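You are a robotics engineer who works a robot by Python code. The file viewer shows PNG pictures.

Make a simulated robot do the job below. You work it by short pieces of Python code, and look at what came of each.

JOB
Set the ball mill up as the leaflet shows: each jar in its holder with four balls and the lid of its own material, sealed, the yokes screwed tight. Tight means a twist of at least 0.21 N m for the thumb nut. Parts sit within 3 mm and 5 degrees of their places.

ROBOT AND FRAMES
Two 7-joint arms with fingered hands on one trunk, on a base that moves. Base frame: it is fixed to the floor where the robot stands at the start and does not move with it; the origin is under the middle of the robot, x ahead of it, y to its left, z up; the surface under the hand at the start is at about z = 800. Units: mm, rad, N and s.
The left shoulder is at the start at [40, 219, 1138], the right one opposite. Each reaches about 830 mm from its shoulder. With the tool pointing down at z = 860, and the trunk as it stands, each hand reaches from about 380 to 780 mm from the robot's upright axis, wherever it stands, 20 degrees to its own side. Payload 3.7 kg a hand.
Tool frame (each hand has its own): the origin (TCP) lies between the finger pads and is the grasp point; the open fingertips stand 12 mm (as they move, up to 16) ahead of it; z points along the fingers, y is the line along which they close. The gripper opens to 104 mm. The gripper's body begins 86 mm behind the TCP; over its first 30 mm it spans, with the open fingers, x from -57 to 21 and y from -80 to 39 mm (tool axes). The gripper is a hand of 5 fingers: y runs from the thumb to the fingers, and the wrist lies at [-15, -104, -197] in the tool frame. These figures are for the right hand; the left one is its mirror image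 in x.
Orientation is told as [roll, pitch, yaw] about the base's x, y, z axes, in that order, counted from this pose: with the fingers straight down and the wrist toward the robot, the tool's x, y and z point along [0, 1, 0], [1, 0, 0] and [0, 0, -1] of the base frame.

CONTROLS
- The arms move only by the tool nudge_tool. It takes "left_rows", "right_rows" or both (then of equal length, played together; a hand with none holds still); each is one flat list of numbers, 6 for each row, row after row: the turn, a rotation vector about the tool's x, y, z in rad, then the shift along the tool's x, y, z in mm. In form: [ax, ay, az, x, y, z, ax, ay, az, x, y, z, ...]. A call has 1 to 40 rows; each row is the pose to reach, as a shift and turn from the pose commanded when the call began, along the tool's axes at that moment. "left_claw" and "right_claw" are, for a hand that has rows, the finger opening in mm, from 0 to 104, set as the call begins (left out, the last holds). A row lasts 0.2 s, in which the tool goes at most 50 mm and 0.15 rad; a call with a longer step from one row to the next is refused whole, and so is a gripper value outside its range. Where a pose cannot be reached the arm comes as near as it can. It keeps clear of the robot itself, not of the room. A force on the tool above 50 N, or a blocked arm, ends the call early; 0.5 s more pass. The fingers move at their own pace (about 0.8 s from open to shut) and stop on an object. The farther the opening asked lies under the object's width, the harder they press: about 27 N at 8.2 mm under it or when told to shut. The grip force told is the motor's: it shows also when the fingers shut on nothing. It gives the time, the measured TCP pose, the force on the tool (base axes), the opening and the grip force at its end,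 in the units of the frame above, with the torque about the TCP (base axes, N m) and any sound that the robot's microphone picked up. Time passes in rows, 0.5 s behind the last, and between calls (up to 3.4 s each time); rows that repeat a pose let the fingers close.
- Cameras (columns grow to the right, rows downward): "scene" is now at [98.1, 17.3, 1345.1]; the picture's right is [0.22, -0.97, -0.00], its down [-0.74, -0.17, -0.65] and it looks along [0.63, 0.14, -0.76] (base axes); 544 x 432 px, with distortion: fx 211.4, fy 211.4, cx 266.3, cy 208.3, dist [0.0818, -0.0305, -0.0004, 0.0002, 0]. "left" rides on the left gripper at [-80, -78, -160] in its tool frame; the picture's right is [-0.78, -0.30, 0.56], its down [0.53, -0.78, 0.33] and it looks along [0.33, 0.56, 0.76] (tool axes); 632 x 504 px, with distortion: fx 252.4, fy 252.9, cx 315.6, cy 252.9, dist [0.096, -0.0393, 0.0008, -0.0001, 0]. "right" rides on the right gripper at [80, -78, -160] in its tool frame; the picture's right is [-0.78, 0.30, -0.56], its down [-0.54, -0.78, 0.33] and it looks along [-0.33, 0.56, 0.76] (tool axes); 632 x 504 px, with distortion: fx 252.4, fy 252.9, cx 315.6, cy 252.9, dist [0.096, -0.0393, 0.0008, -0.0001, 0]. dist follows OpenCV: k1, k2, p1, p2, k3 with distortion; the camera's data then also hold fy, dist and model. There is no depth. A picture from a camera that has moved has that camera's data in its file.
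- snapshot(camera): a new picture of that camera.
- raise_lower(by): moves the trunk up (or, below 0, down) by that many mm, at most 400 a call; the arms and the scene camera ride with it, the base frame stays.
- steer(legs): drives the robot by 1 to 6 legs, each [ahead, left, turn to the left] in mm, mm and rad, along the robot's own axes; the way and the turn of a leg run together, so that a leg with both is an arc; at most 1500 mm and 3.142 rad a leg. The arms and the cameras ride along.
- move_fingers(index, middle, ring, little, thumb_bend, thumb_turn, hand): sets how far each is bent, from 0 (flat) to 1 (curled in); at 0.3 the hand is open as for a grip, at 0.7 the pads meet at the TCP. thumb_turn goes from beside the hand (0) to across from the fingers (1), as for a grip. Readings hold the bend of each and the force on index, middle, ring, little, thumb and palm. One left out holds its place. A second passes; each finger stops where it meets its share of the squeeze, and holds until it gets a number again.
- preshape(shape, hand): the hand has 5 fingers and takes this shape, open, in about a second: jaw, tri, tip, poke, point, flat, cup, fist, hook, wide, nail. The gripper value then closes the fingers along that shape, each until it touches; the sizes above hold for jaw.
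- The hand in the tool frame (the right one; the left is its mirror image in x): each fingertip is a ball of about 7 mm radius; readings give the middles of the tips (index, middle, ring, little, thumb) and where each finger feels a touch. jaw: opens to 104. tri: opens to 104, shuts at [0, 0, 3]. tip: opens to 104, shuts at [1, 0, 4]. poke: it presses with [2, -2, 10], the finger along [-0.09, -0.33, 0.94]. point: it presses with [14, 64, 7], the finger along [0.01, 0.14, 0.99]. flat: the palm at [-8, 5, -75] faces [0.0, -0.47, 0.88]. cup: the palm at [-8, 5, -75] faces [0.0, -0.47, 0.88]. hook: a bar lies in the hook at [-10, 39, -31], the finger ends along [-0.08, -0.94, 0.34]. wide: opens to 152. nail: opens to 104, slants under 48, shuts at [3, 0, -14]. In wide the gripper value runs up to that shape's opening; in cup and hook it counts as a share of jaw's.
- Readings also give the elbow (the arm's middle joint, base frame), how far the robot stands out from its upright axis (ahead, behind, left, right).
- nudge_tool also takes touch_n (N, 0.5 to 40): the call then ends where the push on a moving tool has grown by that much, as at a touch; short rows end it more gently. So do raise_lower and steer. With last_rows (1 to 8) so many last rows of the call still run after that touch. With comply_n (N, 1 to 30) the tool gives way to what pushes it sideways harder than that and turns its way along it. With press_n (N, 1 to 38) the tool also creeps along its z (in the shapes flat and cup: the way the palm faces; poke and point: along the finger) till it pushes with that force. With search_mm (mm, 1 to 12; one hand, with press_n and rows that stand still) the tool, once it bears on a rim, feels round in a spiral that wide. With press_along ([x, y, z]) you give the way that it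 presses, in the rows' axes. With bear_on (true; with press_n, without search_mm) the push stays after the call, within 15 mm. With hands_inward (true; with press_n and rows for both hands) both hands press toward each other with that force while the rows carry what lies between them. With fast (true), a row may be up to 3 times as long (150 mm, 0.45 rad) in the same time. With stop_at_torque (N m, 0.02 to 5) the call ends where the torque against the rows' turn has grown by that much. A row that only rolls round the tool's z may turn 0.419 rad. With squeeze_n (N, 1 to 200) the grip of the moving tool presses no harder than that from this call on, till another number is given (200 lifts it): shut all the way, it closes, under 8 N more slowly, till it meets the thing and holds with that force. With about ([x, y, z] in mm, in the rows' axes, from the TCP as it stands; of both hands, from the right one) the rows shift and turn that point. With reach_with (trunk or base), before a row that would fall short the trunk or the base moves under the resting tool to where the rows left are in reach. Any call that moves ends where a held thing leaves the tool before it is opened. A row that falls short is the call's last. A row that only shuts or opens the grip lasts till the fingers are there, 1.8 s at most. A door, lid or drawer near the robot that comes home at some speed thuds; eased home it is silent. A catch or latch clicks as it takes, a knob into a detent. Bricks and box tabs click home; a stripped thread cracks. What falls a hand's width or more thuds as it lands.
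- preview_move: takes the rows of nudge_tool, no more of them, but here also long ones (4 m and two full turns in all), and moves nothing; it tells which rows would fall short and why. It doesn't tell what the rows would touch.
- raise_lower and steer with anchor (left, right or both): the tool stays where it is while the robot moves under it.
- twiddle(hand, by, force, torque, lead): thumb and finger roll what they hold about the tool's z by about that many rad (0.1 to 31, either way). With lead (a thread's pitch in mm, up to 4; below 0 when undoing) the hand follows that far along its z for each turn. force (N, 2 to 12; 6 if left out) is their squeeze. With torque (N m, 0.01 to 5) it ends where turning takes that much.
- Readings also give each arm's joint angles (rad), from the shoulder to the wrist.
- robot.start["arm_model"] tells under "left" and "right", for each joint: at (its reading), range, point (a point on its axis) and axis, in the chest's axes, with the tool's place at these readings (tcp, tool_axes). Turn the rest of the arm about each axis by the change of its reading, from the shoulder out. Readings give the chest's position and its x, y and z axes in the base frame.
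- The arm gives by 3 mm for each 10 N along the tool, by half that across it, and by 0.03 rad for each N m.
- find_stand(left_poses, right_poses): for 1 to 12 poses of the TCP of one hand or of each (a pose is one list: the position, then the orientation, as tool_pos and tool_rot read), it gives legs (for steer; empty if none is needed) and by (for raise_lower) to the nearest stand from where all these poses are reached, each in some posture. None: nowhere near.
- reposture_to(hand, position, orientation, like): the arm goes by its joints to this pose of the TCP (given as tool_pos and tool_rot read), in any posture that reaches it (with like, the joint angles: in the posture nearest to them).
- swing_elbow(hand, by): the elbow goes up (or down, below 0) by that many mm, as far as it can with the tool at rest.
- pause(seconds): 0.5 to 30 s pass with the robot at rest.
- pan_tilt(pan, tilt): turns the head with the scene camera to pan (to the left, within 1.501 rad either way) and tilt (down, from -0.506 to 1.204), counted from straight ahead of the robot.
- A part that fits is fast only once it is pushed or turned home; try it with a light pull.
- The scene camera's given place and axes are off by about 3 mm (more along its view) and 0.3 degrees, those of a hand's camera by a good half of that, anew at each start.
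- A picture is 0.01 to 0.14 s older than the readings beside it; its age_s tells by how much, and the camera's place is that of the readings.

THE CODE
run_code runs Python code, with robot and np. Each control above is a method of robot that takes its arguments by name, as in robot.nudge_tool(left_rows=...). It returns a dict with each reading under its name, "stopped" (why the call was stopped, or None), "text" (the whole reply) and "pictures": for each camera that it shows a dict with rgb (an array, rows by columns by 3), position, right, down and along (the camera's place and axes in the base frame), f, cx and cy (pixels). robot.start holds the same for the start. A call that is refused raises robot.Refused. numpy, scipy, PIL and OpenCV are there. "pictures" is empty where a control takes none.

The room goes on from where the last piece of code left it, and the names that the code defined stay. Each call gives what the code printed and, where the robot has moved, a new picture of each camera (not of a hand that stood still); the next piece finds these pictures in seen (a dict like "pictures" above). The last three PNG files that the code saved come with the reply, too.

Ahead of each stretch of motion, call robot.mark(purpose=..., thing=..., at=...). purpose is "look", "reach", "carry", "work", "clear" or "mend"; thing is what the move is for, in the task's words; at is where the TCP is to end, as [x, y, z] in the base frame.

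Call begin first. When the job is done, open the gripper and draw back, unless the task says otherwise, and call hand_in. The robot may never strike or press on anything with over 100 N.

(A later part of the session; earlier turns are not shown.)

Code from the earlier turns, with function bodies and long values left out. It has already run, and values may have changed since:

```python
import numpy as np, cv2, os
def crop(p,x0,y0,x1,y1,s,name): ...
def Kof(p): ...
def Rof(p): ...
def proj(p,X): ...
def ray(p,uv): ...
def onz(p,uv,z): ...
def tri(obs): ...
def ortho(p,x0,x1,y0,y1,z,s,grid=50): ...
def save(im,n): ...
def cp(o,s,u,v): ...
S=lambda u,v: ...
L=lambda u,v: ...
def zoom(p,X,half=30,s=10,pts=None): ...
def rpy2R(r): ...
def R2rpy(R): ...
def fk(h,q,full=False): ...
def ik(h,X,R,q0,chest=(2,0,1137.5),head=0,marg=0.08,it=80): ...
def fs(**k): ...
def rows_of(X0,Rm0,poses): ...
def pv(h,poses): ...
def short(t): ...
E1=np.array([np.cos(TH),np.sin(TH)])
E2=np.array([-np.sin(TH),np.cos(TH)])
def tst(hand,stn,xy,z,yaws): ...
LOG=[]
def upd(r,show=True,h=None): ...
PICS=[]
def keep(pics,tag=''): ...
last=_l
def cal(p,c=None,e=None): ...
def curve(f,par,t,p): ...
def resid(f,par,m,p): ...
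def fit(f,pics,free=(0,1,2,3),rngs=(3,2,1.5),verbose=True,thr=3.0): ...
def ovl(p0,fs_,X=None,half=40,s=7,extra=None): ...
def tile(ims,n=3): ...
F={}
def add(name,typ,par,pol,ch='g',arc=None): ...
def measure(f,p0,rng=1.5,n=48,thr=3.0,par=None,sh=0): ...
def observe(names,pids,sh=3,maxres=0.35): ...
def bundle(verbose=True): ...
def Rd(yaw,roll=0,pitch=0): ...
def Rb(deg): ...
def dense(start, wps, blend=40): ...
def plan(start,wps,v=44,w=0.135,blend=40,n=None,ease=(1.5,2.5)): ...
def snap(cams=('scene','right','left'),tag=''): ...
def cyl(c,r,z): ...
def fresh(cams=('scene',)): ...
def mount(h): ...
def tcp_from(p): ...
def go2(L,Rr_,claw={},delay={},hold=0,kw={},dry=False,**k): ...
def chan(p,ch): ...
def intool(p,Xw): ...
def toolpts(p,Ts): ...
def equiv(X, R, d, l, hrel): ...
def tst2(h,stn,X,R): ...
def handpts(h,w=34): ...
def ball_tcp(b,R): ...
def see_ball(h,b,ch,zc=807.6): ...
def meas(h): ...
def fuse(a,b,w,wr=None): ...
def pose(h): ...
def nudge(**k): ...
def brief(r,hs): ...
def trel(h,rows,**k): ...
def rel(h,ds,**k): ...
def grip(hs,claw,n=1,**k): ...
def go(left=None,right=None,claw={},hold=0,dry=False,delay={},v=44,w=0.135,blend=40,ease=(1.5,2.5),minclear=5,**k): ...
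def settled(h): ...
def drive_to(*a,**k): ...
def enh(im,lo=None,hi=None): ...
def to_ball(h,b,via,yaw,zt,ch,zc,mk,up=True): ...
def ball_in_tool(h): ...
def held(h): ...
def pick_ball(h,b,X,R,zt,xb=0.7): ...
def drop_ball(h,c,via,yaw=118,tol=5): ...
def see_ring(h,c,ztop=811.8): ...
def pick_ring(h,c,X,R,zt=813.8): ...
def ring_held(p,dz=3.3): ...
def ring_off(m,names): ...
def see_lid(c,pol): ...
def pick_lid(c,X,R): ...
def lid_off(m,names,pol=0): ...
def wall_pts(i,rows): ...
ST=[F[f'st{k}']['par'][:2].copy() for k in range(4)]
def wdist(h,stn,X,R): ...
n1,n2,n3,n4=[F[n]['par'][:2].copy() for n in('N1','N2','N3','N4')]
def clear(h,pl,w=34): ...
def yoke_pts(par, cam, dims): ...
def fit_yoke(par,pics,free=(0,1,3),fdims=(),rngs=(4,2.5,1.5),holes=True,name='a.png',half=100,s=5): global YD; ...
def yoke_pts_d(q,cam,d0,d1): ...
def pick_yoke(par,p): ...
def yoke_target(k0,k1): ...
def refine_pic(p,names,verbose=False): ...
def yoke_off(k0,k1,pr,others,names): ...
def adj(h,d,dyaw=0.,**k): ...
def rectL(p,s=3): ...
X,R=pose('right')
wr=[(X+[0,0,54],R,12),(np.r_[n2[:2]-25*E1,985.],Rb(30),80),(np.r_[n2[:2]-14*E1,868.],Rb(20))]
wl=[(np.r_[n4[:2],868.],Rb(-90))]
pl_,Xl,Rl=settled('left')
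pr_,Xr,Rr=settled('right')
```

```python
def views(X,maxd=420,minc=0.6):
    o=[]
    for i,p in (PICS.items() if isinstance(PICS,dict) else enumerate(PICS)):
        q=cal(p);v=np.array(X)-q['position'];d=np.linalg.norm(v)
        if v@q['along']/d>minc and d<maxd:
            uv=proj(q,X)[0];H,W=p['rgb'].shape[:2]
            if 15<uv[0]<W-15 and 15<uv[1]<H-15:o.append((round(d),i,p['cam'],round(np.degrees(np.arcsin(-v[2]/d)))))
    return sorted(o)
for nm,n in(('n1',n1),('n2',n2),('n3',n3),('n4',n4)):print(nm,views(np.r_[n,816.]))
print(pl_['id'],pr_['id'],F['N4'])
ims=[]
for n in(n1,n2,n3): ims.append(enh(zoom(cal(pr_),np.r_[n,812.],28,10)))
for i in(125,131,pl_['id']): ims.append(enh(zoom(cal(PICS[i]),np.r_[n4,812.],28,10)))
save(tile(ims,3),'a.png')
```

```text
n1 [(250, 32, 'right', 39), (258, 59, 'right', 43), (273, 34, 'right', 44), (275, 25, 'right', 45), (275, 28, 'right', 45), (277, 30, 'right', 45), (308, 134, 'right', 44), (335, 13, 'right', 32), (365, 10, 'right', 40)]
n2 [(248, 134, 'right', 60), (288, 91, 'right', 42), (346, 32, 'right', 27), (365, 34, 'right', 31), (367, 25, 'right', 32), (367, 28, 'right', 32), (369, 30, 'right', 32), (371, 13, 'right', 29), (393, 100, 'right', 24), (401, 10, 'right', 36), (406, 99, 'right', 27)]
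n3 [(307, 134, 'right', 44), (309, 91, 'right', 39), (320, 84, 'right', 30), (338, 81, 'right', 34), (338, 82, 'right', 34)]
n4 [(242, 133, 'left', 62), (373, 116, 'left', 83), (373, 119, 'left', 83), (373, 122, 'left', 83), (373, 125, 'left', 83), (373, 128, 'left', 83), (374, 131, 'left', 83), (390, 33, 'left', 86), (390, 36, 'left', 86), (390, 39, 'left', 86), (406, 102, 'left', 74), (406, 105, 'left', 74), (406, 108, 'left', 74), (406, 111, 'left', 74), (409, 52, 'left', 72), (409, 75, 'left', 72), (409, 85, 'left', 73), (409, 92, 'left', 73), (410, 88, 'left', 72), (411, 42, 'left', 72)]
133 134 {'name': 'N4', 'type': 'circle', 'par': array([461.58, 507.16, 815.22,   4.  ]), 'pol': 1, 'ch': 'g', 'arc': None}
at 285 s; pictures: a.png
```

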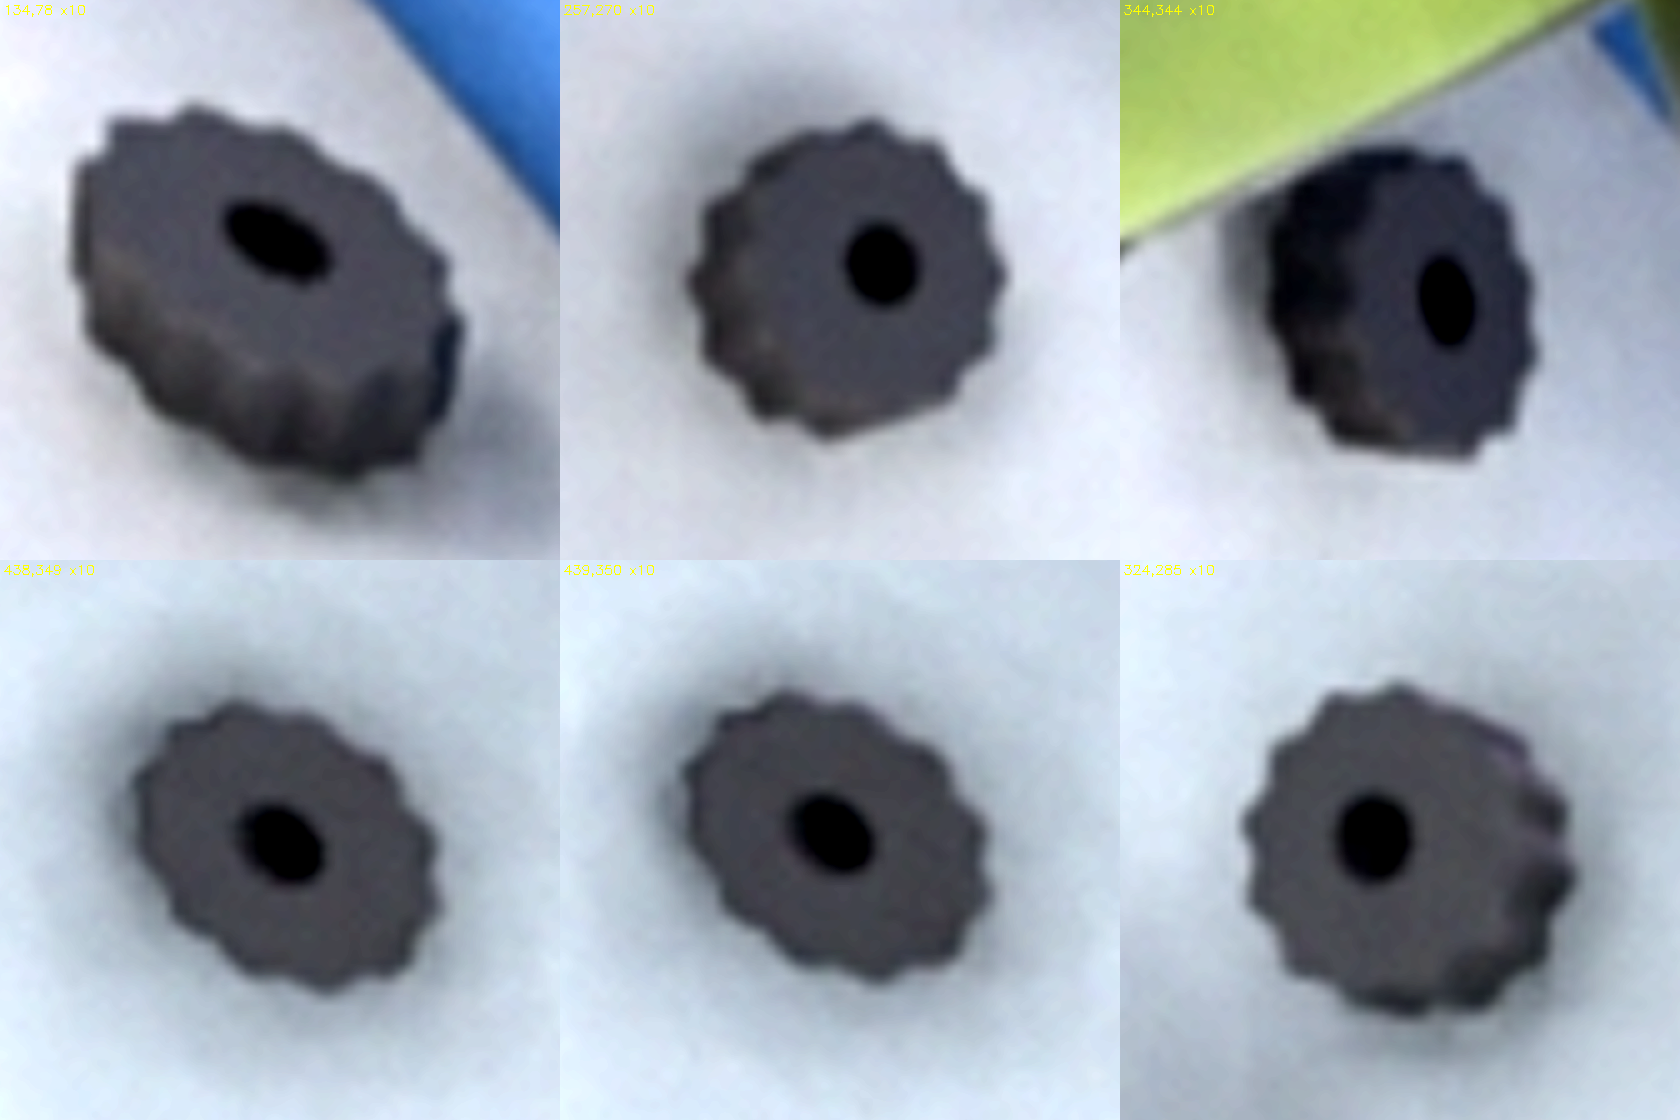

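```python
for nm,ids in(('N4',[133,125,128,122,105,108]),('N2',[134,91,32]),('N1',[134,32,59,34,25]),('N3',[134,91,84])):
    f=dict(F[nm]);f['par']=np.r_[f['par'][:2],818.,4.]
    if nm=='N3': f['par'][:3]=onz(cal(PICS[134]),(344+32.7-0.5,344+30.1-0.5),818.)
    fit(f,[PICS[i] for i in ids],rngs=(3,2,1.5,1.2),thr=2)
    g=dict(f);g['par']=np.r_[f['par'][:2],818.,4.]
    fit(g,[PICS[ids[0]]],free=(0,1,3),rngs=(3,2,1.5,1.2),thr=2)
    print('   d,l',g['par'][:2]@E1,g['par'][:2]@E2)
    F[nm+'b']=g
```

```text
N4 [461.44 506.51 816.68   3.86] [(133, 28, 0.61), (125, 48, 0.1), (128, 48, 0.09), (122, 48, 0.1), (105, 48, 0.09), (108, 48, 0.09)]
N4 [462.33 507.5  818.     3.79] [(133, 48, 0.01)]
   d,l 360.0694047835252 584.5182164085501
N2 [ 886.15 -188.69  818.15    3.77] [(134, 48, 0.2), (91, 48, 0.19)]
N2 [ 886.37 -189.02  818.      3.8 ] [(134, 48, 0.01)]
   d,l 906.0565089876444 -21.161242616216374
N1 [957.96   8.34 817.26   3.91] [(134, 48, 0.09), (34, 17, 0.22), (25, 30, 0.09)]
N1 [957.3    7.88 818.     3.9 ] [(134, 48, 0.1)]
   d,l 939.1879351381294 185.48373956756996
N3 [ 882.84 -316.67  816.31    3.75] [(134, 48, 0.1), (91, 30, 0.61), (84, 48, 0.11)]
N3 [ 881.92 -314.99  818.      3.65] [(134, 48, 0.0)]
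   d,l 925.0661221270528 -145.7708782704378
at 285 s; pictures: none, as the robot has not moved
```

```python
n1=np.array([957.8,8.2]);n2=np.array([886.2,-188.8]);n3=np.array([882.4,-315.7]);n4=np.array([462.0,507.1])
_hp_tri=handpts
def handpts(h,w=34):
    o=w/2+7
    A=np.array([(0,o,3,8),(0,o,3,8),(4,o/2+30,-25,11),(-9,30,-35,11),(9,33,-70,14),(-15,30,-70,14),(-45,20,-70,14),(-28,28,-36,10),(-45,18,-42,10),(-26,-6,-55,9),(-37,-8,-62,9),
      (0,-o,3,8),(0,-o/2-25,-25,11),(3,-45,-70,21),(-15,-20,-110,42),(-15,-65,-150,38),(-15,-104,-197,45),(85,-86,-171,35)],float)
    if h=='left':A[:,0]*=-1
    return A
robot.mark(purpose='reach',thing='thumb nuts',at=[*n2,815.5])
go(left=[(np.r_[n4,840.],Rb(-90),10),(np.r_[n4,815.5],Rb(-90))],right=[(np.r_[n2,842.],Rb(20),15),(np.r_[n2,815.5],Rb(20))],claw={'left':44,'right':44},v=14)
pl_,Xl,Rl=settled('left');pr_,Xr,Rr=settled('right')
def hole(p,X,name='h',r=3.8):
    g=dict(name=name,type='circle',par=np.r_[X,r],pol=1,ch='g',arc=None)
    return fit(g,[p],free=(0,1,3),rngs=(3,2,1.5,1.2),thr=2)[:3]
ims=[]
for h,p,n in(('left',pl_,n4),('right',pr_,n2)):
    Hh=hole(p,np.r_[n,817.5]);print(h,intool(cal(p),Hh),intool(p,Hh),last[h+'_fingertips'])
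    ims.append(zoom(cal(p),np.r_[n,812.],55,8,pts=Hh[None]))
save(tile(ims,2),'a.png')
```

```text
rows 6 {'left': {'leaf': (307, 5, 8), 'wall': (557, 0, 16), 'post': (198, 5, 2), 'mill': (77, 1, 2), 'wrist': (346, 362)}, 'right': {'leaf': (359, 5, 17), 'wall': (20, 5, 2), 'post': (260, 0, 17), 'mill': (157, 5, 17), 'wrist': (542, 565)}} 
t=286.5 | left [461.7, 507.6, 814.5] [0.002, -0.004, -1.75] F[0.1, -0.2, -0.3] T[0.01, 0.01, -0.01] w=42.9 g=0.1 ff=[0.0, 0.0, 0.1, 0.0, 0.0, 0.1] | right [887.1, -188.0, 815.6] [0.001, -0.003, 0.157] F[0.3, 0.1, -0.5] T[0.0, -0.01, 0.03] w=43.2 g=0.1 ff=[0.0, 0.0, 0.0, 0.0, 0.0, 0.0] 
h [461.24 508.61 817.5    3.87] [(136, 48, 0.08)]
left [ 1.8   0.87 -2.73] [-1.82  0.1  -2.75] [[0.6, 29.1, 4.0], [9.4, -4.0, -47.0], [24.9, -6.7, -55.7], [37.3, -8.0, -62.8], [0.4, -29.2, 4.0]]
h [ 885.39 -188.86  817.5     3.91] [(137, 48, 0.1)]
right [0.47 2.02 0.23] [-1.55  0.14 -2.12] [[1.2, 26.8, 3.5], [-8.9, -4.4, -47.3], [-24.8, -6.8, -55.3], [-36.0, -7.8, -62.2], [-0.2, -29.5, 3.2]]
at 286 s; pictures: scene, right, left, a.png
```

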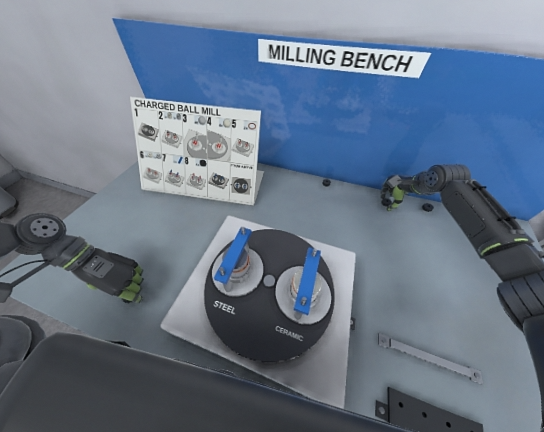

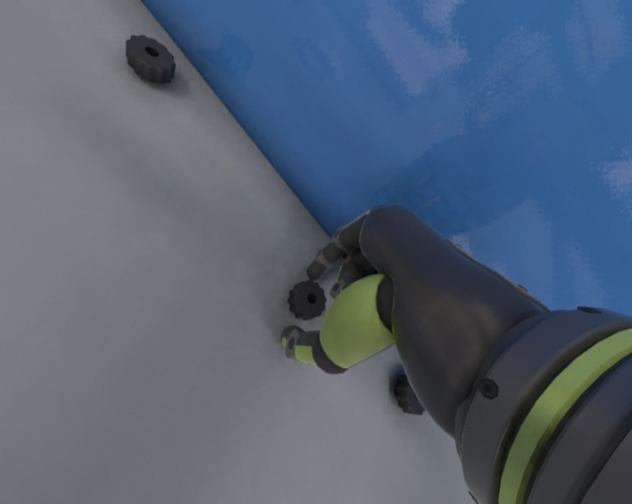

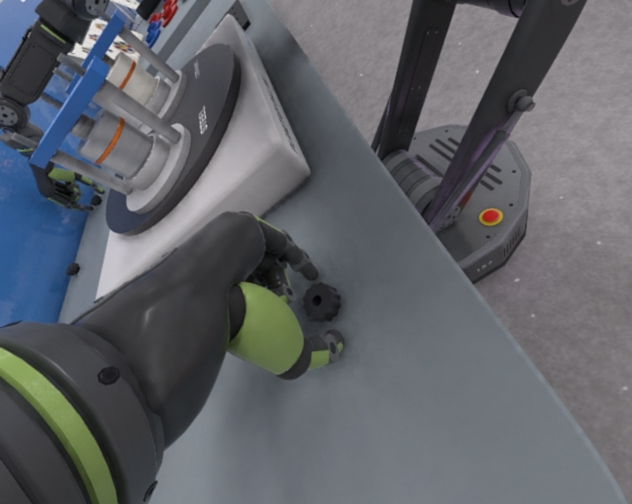

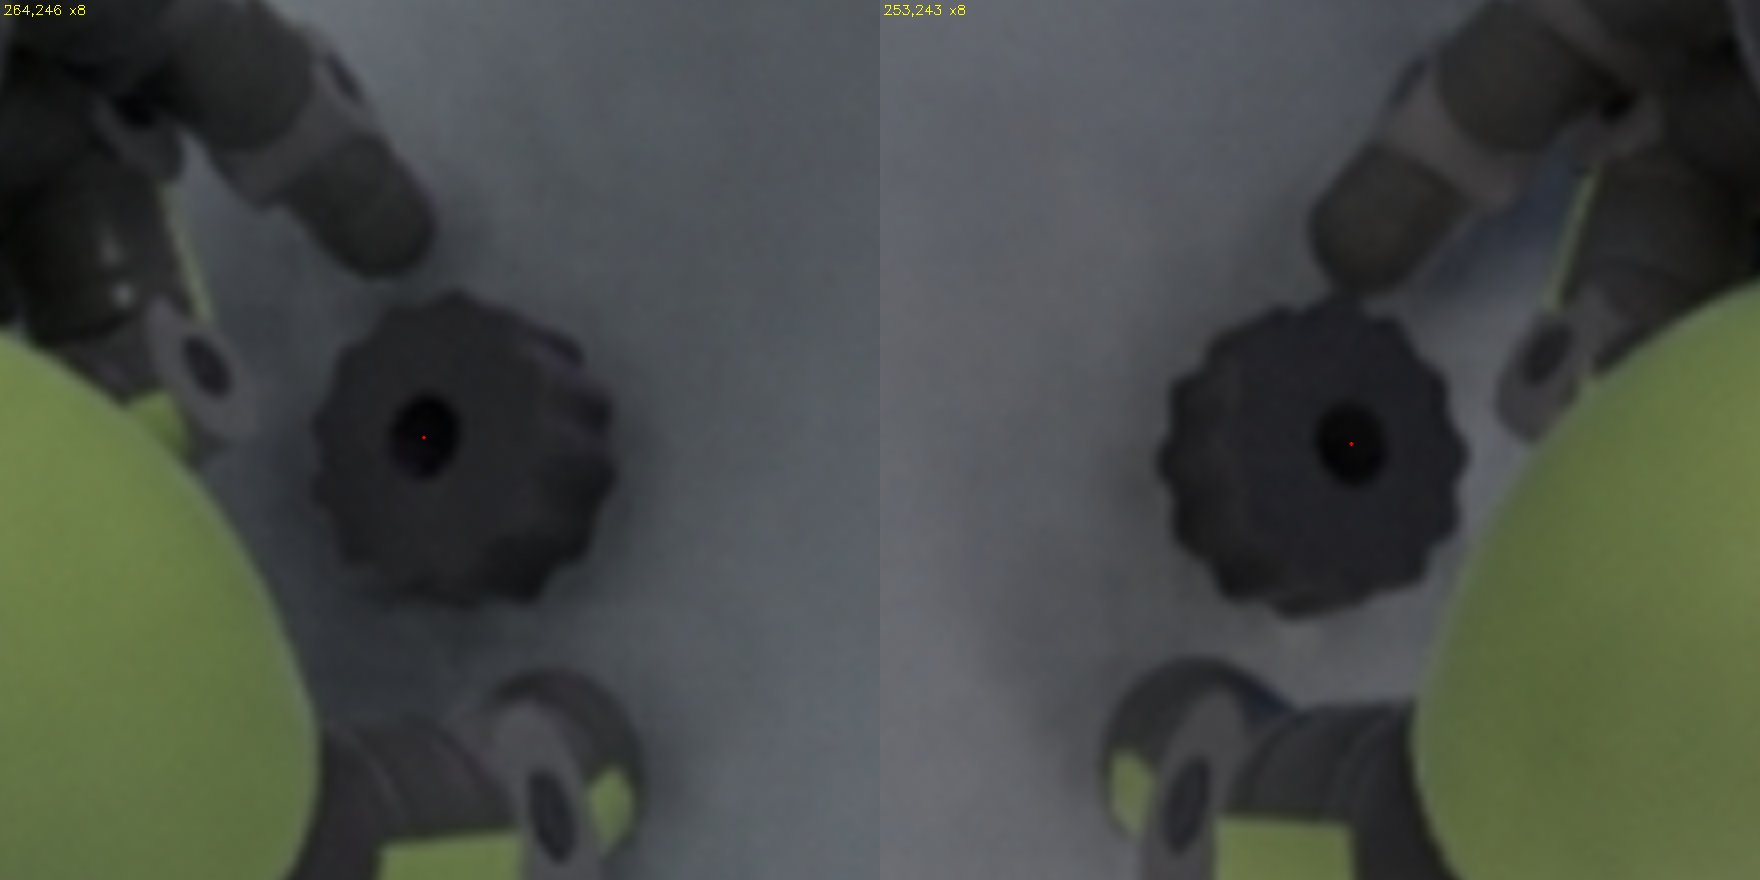

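```python
def tipov(h,p,extra=None,half=55,s=8,X=None):
    ft=np.array(last[h+'_fingertips']);T=toolpts(p,[ft[0],ft[4]])
    fs=[dict(type='sphere',par=np.r_[t,7.]) for t in T]
    return ovl(p,fs+(extra or []),X=T.mean(0) if X is None else X,half=half,s=s,extra=T[0]+np.linspace(0,1,30)[:,None]*(T[1]-T[0]))
ims=[]
for h,p,n in(('left',pl_,n4),('right',pr_,n2)):
    Hh=hole(p,np.r_[n,817.5]);z=toolpts(p,[0,0,3.5])[0][2]
    ims.append(enh(tipov(h,p,[cyl(Hh,13.3,817.5),cyl(Hh,13.3,807.5),cyl(Hh,0.3,z)])))
save(tile(ims,2),'a.png')
```

```text
h [461.24 508.61 817.5    3.87] [(136, 48, 0.08)]
h [ 885.39 -188.86  817.5     3.91] [(137, 48, 0.1)]
at 286 s; pictures: a.png
```

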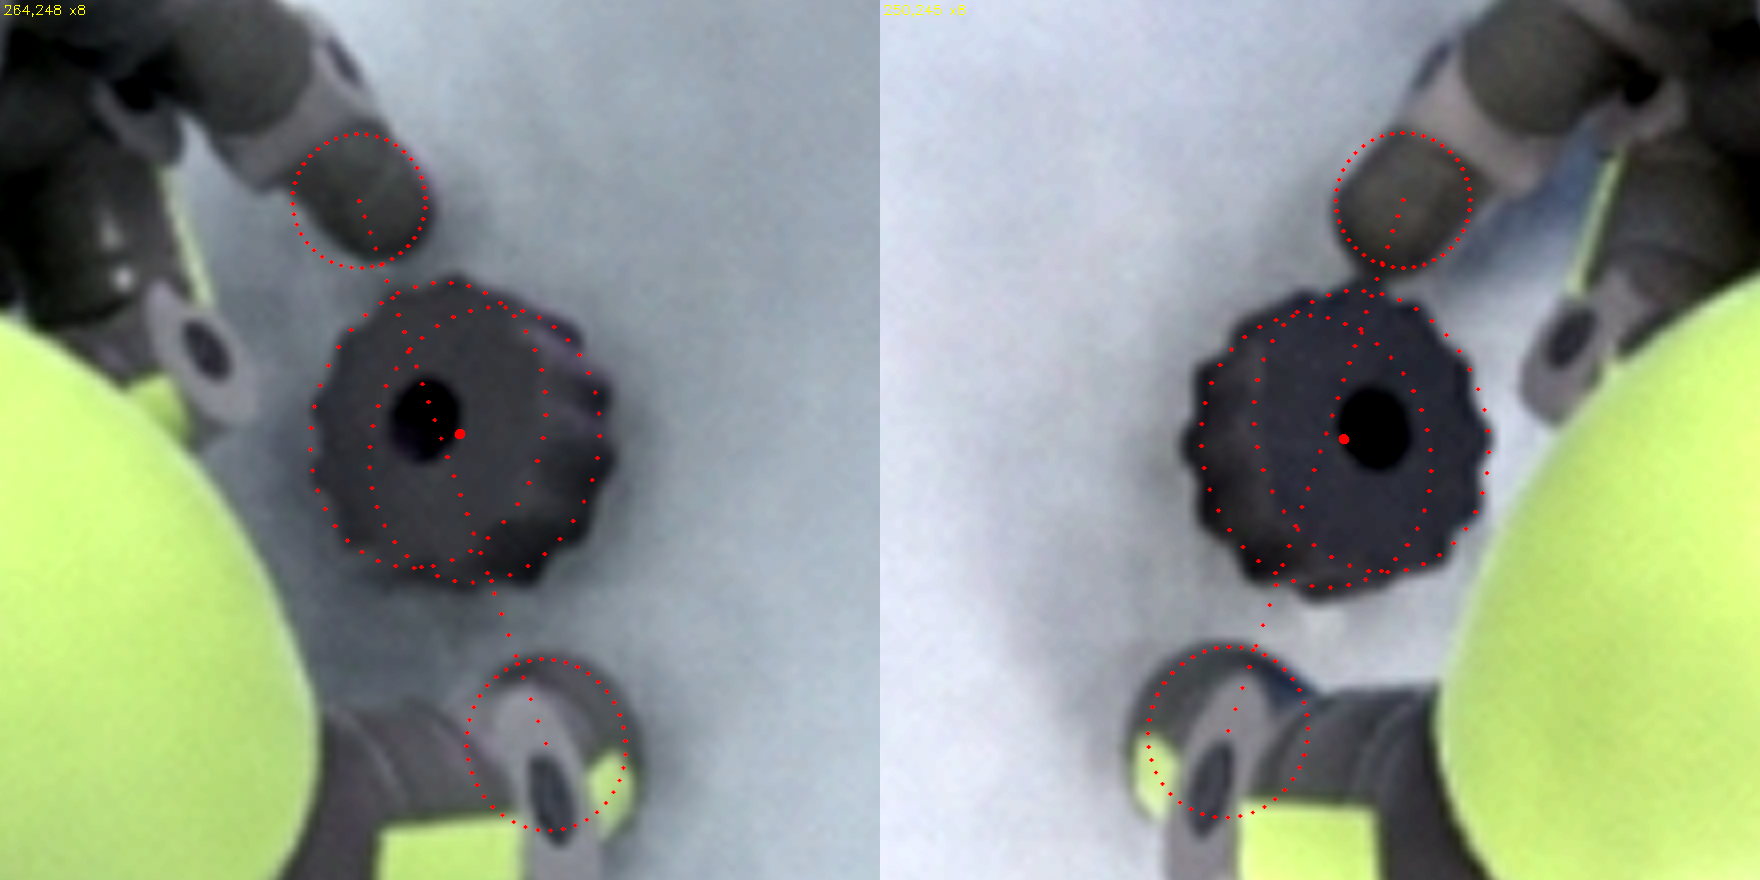

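```python
r=brief(nudge(left_rows=[0,0,0,-1.3,0,-0.8]*2,right_rows=[0,0,0,-1.7,0.5,0]*2),['left','right'])
pl_,Xl,Rl=settled('left');pr_,Xr,Rr=settled('right')
for h,p,n in(('left',pl_,n4),('right',pr_,n2)):
    Hh=hole(p,np.r_[n,817.5]);print(h,intool(p,Hh),last[h+'_fingertips'])
```

```text
t=287.1 | left [460.5, 507.7, 815.0] [0.002, -0.002, -1.75] F[-0.4, 0.5, 0.5] T[0.03, 0.03, 0.03] w=42.4 g=0.1 ff=[0.0, 0.0, 0.1, 0.1, 0.0, 0.0] | right [887.4, -190.7, 815.1] [0.001, -0.002, 0.157] F[-0.5, -1.2, -0.7] T[0.0, -0.02, 0.04] w=44.3 g=0.1 ff=[0.0, 0.1, 0.0, 0.0, 0.0, 0.0] 
h [459.63 506.38 817.5    3.9 ] [(138, 48, 0.1)]
left [ 0.34  0.01 -1.4 ] [[0.6, 29.1, 4.0], [9.4, -4.0, -47.0], [24.9, -6.7, -55.7], [37.3, -8.0, -62.8], [0.4, -29.2, 4.0]]
h [ 885.53 -189.14  817.5     3.87] [(139, 48, 0.1)]
right [ 1.24  0.15 -2.05] [[0.3, 29.5, 4.0], [-8.9, -4.4, -47.3], [-23.7, -7.1, -55.1], [-36.0, -7.8, -62.2], [-0.2, -29.5, 3.2]]
at 287 s; pictures: scene
```

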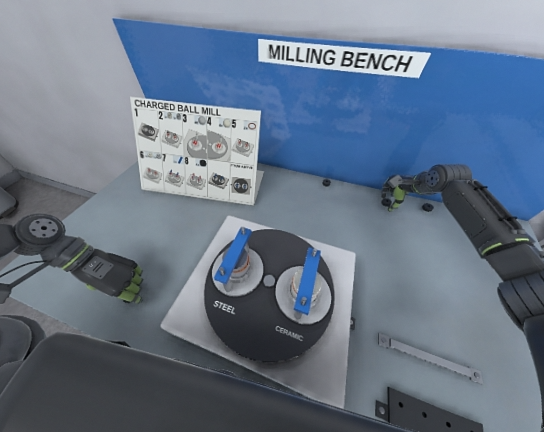

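```python
grip(['left','right'],0,squeeze_n=9)
pl_,Xl,Rl=settled('left');pr_,Xr,Rr=settled('right')
ims=[]
for h,p,n in(('left',pl_,n4),('right',pr_,n2)):
    Hh=hole(p,np.r_[n,817.5]);print(h,intool(p,Hh),last[h+'_fingertips'],last.get(h+'_touch'))
    ims.append(enh(tipov(h,p,[cyl(Hh,13.3,817.5),cyl(Hh,13.3,806.5)])))
save(tile(ims,2),'a.png')
```

```text
t=288.8 | left [460.6, 507.8, 814.9] [0.002, -0.004, -1.75] F[0.0, 0.2, 0.2] T[0.02, 0.02, 0.0] w=22.9 g=8.7 ff=[8.1, 0.1, 0.0, 0.1, 8.3, 0.0] | right [887.4, -190.5, 814.8] [0.001, -0.002, 0.157] F[0.8, -0.4, -0.2] T[-0.01, -0.03, 0.0] w=24.2 g=8.9 ff=[8.4, 0.0, 0.1, 0.0, 8.3, 0.1] 
h [460.53 507.86 817.5    3.92] [(140, 48, 0.1)]
left [ 0.91 -1.59 -1.42] [[-0.5, 16.9, 4.1], [8.4, -3.4, -52.8], [25.9, -7.4, -61.2], [36.0, -6.6, -66.1], [-0.6, -19.8, 2.7]] [[0.0, 13.4, 5.0], None, None, None, [-0.2, -16.0, 2.9]]
h [ 883.49 -189.24  817.5     3.87] [(141, 48, 0.1)]
right [ 1.36 -1.94 -2.3 ] [[0.8, 18.5, 3.9], [-9.6, -3.8, -52.2], [-25.6, -6.6, -59.8], [-36.5, -7.5, -66.0], [0.1, -19.7, 2.7]] [[1.1, 12.8, 4.2], None, None, None, [1.1, -14.9, 2.9]]
at 289 s; pictures: scene, right, left, a.png
```

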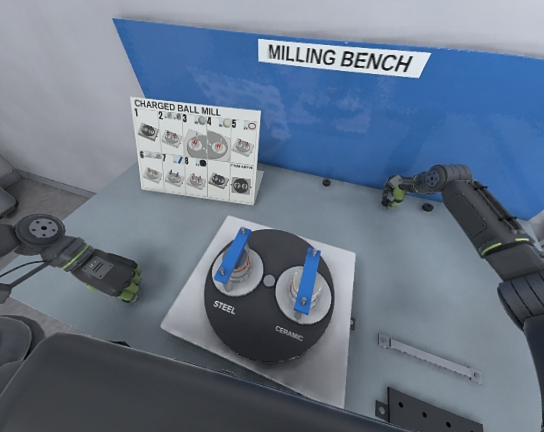

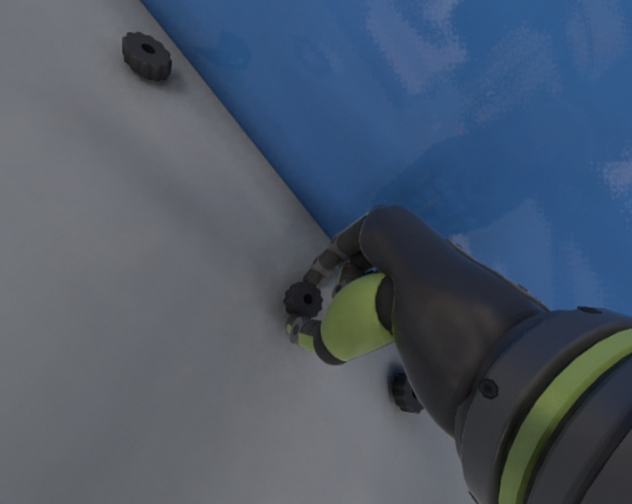

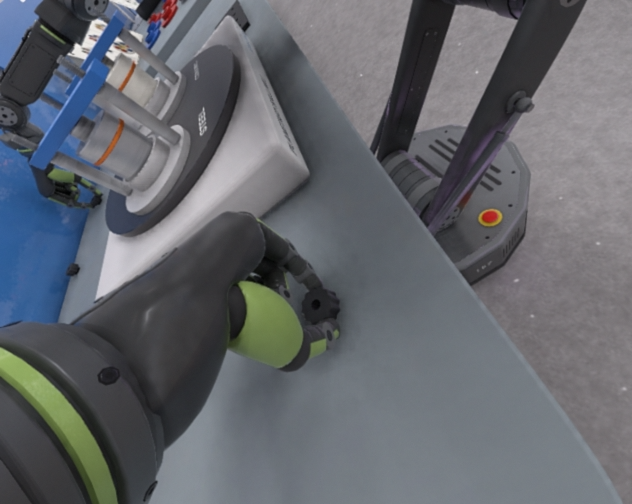

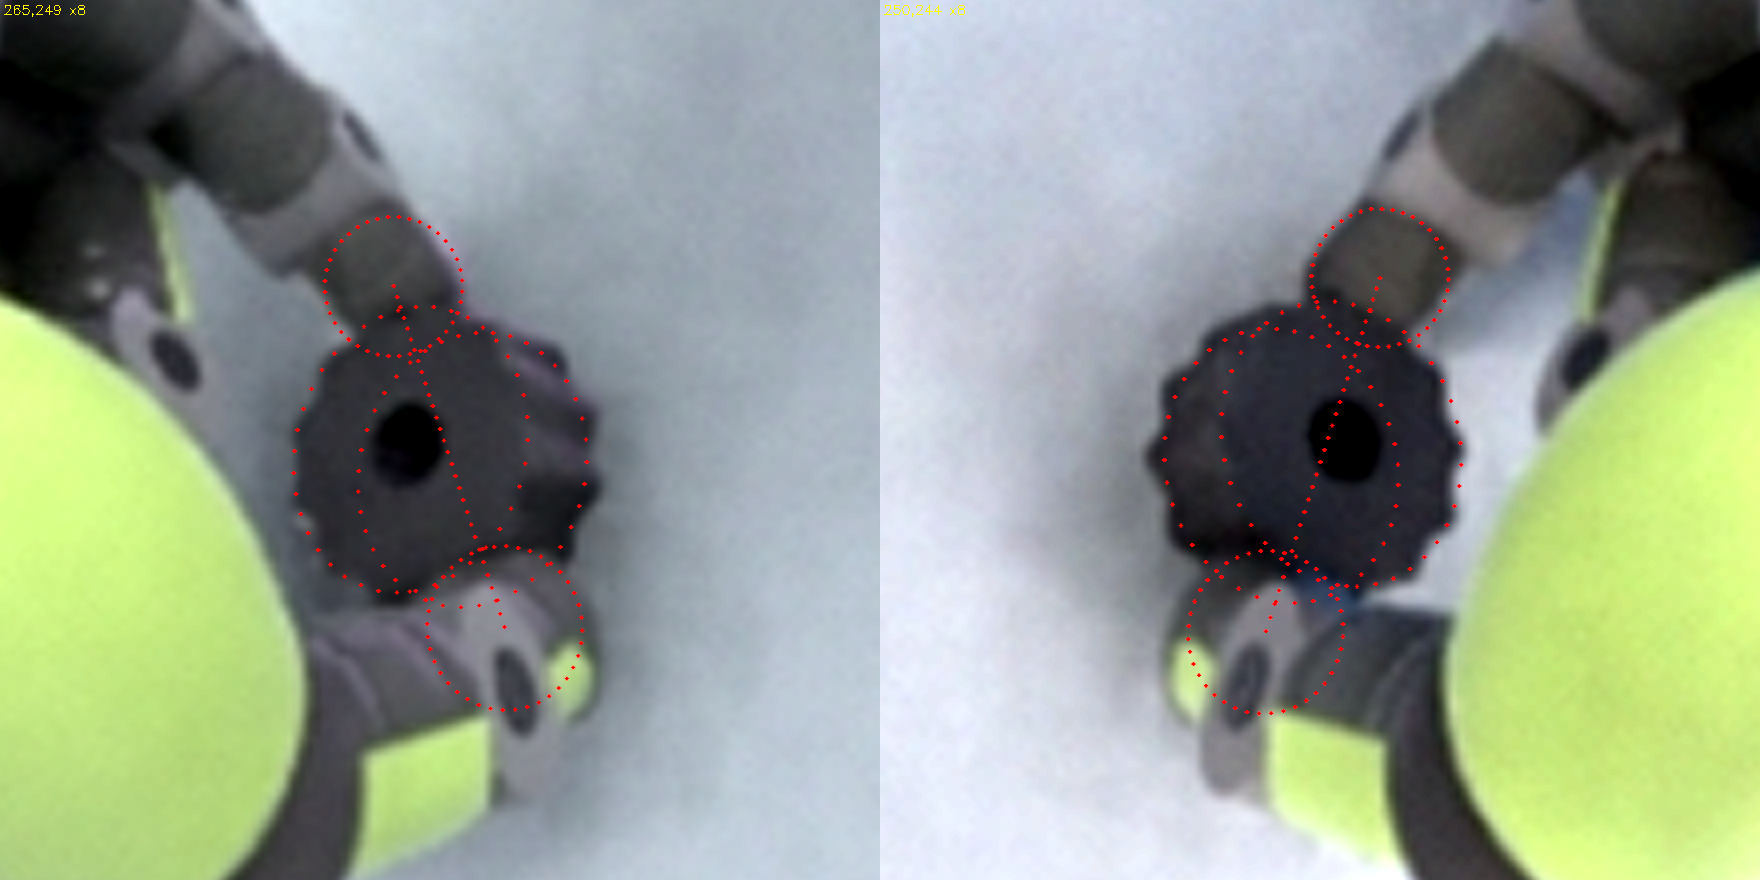

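```python
NT={};REF={}
for h,p,n in(('left',pl_,n4),('right',pr_,n2)):
    Hh=hole(p,np.r_[n,817.5]);NT[h]=intool(p,Hh);REF[h]=p
    print(h,NT[h],pose(h)[0],R2rpy(pose(h)[1]))
def above(h,k,R,gap):
    b=NT[h]+[0,0,17.0]
    return np.r_[ST[k],980.2+gap]-R@b
Rl_,Rr_=Rb(-90),Rb(90)
Al,Ar=above('left',0,Rl_,4),above('right',2,Rr_,4);print(Al,Ar)
Xl,Rl=pose('left');Xr,Rr=pose('right')
wl=[(Xl+[0,0,130],Rl,100),(Al+[-10,25,28],Rl_,20),(Al,Rl_)]
wr=[(Xr+[-8,0,70],Rr,60),(np.r_[Ar[:2]+[130,-100],1030.],Rb(62),80),(Ar+[6,-5,28],Rr_,20),(Ar,Rr_)]
go(left=wl,right=wr,dry=True,ease=(2.5,3.5));
```

```text
h [460.53 507.86 817.5    3.92] [(140, 48, 0.1)]
left [ 0.91 -1.59 -1.42] [460.04 507.16 815.6 ] [ 0.   -0.   -1.75]
h [ 883.49 -189.24  817.5     3.87] [(141, 48, 0.1)]
right [ 1.36 -1.94 -2.3 ] [ 886.45 -190.31  815.15] [ 0.   -0.    0.16]
[586.5  234.31 999.78] [558.66  80.79 998.9 ]
rows 16 {'left': {'leaf': (270, 15, 8), 'wall': (384, 15, 16), 'post': (14, 15, 11), 'mill': (82, 0, 2), 'wrist': (299, 358)}, 'right': {'leaf': (310, 9, 2), 'wall': (24, 0, 6), 'post': (14, 15, 11), 'mill': (110, 15, 0), 'wrist': (306, 562)}} every row is in reach
at 289 s; pictures: scene
```

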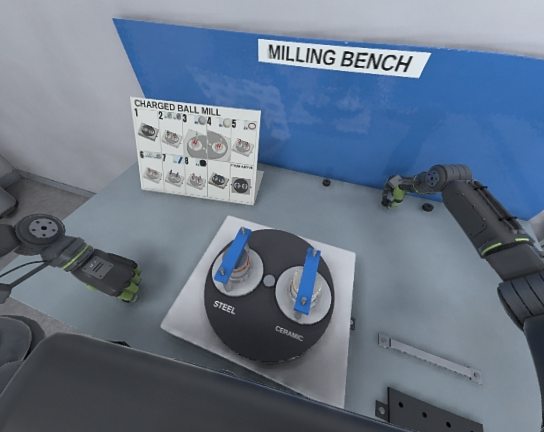

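```python
robot.mark(purpose='carry',thing='thumb nuts',at=[float(v) for v in Ar])
go(left=wl,right=wr,ease=(2.5,3.5))
pl_,Xl,Rl=settled('left');pr_,Xr,Rr=settled('right');K=snap(('scene',))
def nutring(p,h):
    return np.vstack([toolpts(p,NT[h]+np.c_[r_*np.cos(t_),r_*np.sin(t_),z_+0*t_]) for r_,z_ in((3.8,0),(13.5,0),(13.5,11),(7,17)) for t_ in [np.linspace(0,6.28,30)]])
ims=[enh(zoom(cal(p),toolpts(q,NT[h]+[0,0,12])[0],40,8,pts=np.vstack([nutring(q,h),curve(F[s],F[s]['par'],np.linspace(0,6.28,16),p)]))) for h,q,s in(('left',pl_,'st0'),('right',pr_,'st2')) for p in(pl_,pr_,K['scene'])]
save(tile(ims,3),'a.png')
```

```text
rows 16 {'left': {'leaf': (270, 15, 8), 'wall': (384, 15, 16), 'post': (14, 15, 11), 'mill': (82, 0, 2), 'wrist': (299, 358)}, 'right': {'leaf': (310, 9, 2), 'wall': (24, 0, 6), 'post': (14, 15, 11), 'mill': (110, 15, 0), 'wrist': (306, 562)}} 
t=292.9 | left [584.8, 233.6, 999.3] [0.001, -0.002, -1.761] F[0.4, -0.3, 0.4] T[0.01, 0.0, 0.0] w=22.2 g=9.0 ff=[8.3, 0.0, 0.0, 0.1, 8.3, 0.0] | right [558.2, 79.7, 1000.4] [0.002, 0.0, 1.385] F[-0.2, 0.2, 0.1] T[0.01, 0.03, -0.03] w=23.1 g=8.7 ff=[8.4, 0.0, 0.1, 0.1, 8.4, 0.1] 
pics {'scene': 144}
at 293 s; pictures: scene, right, left, a.png
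```

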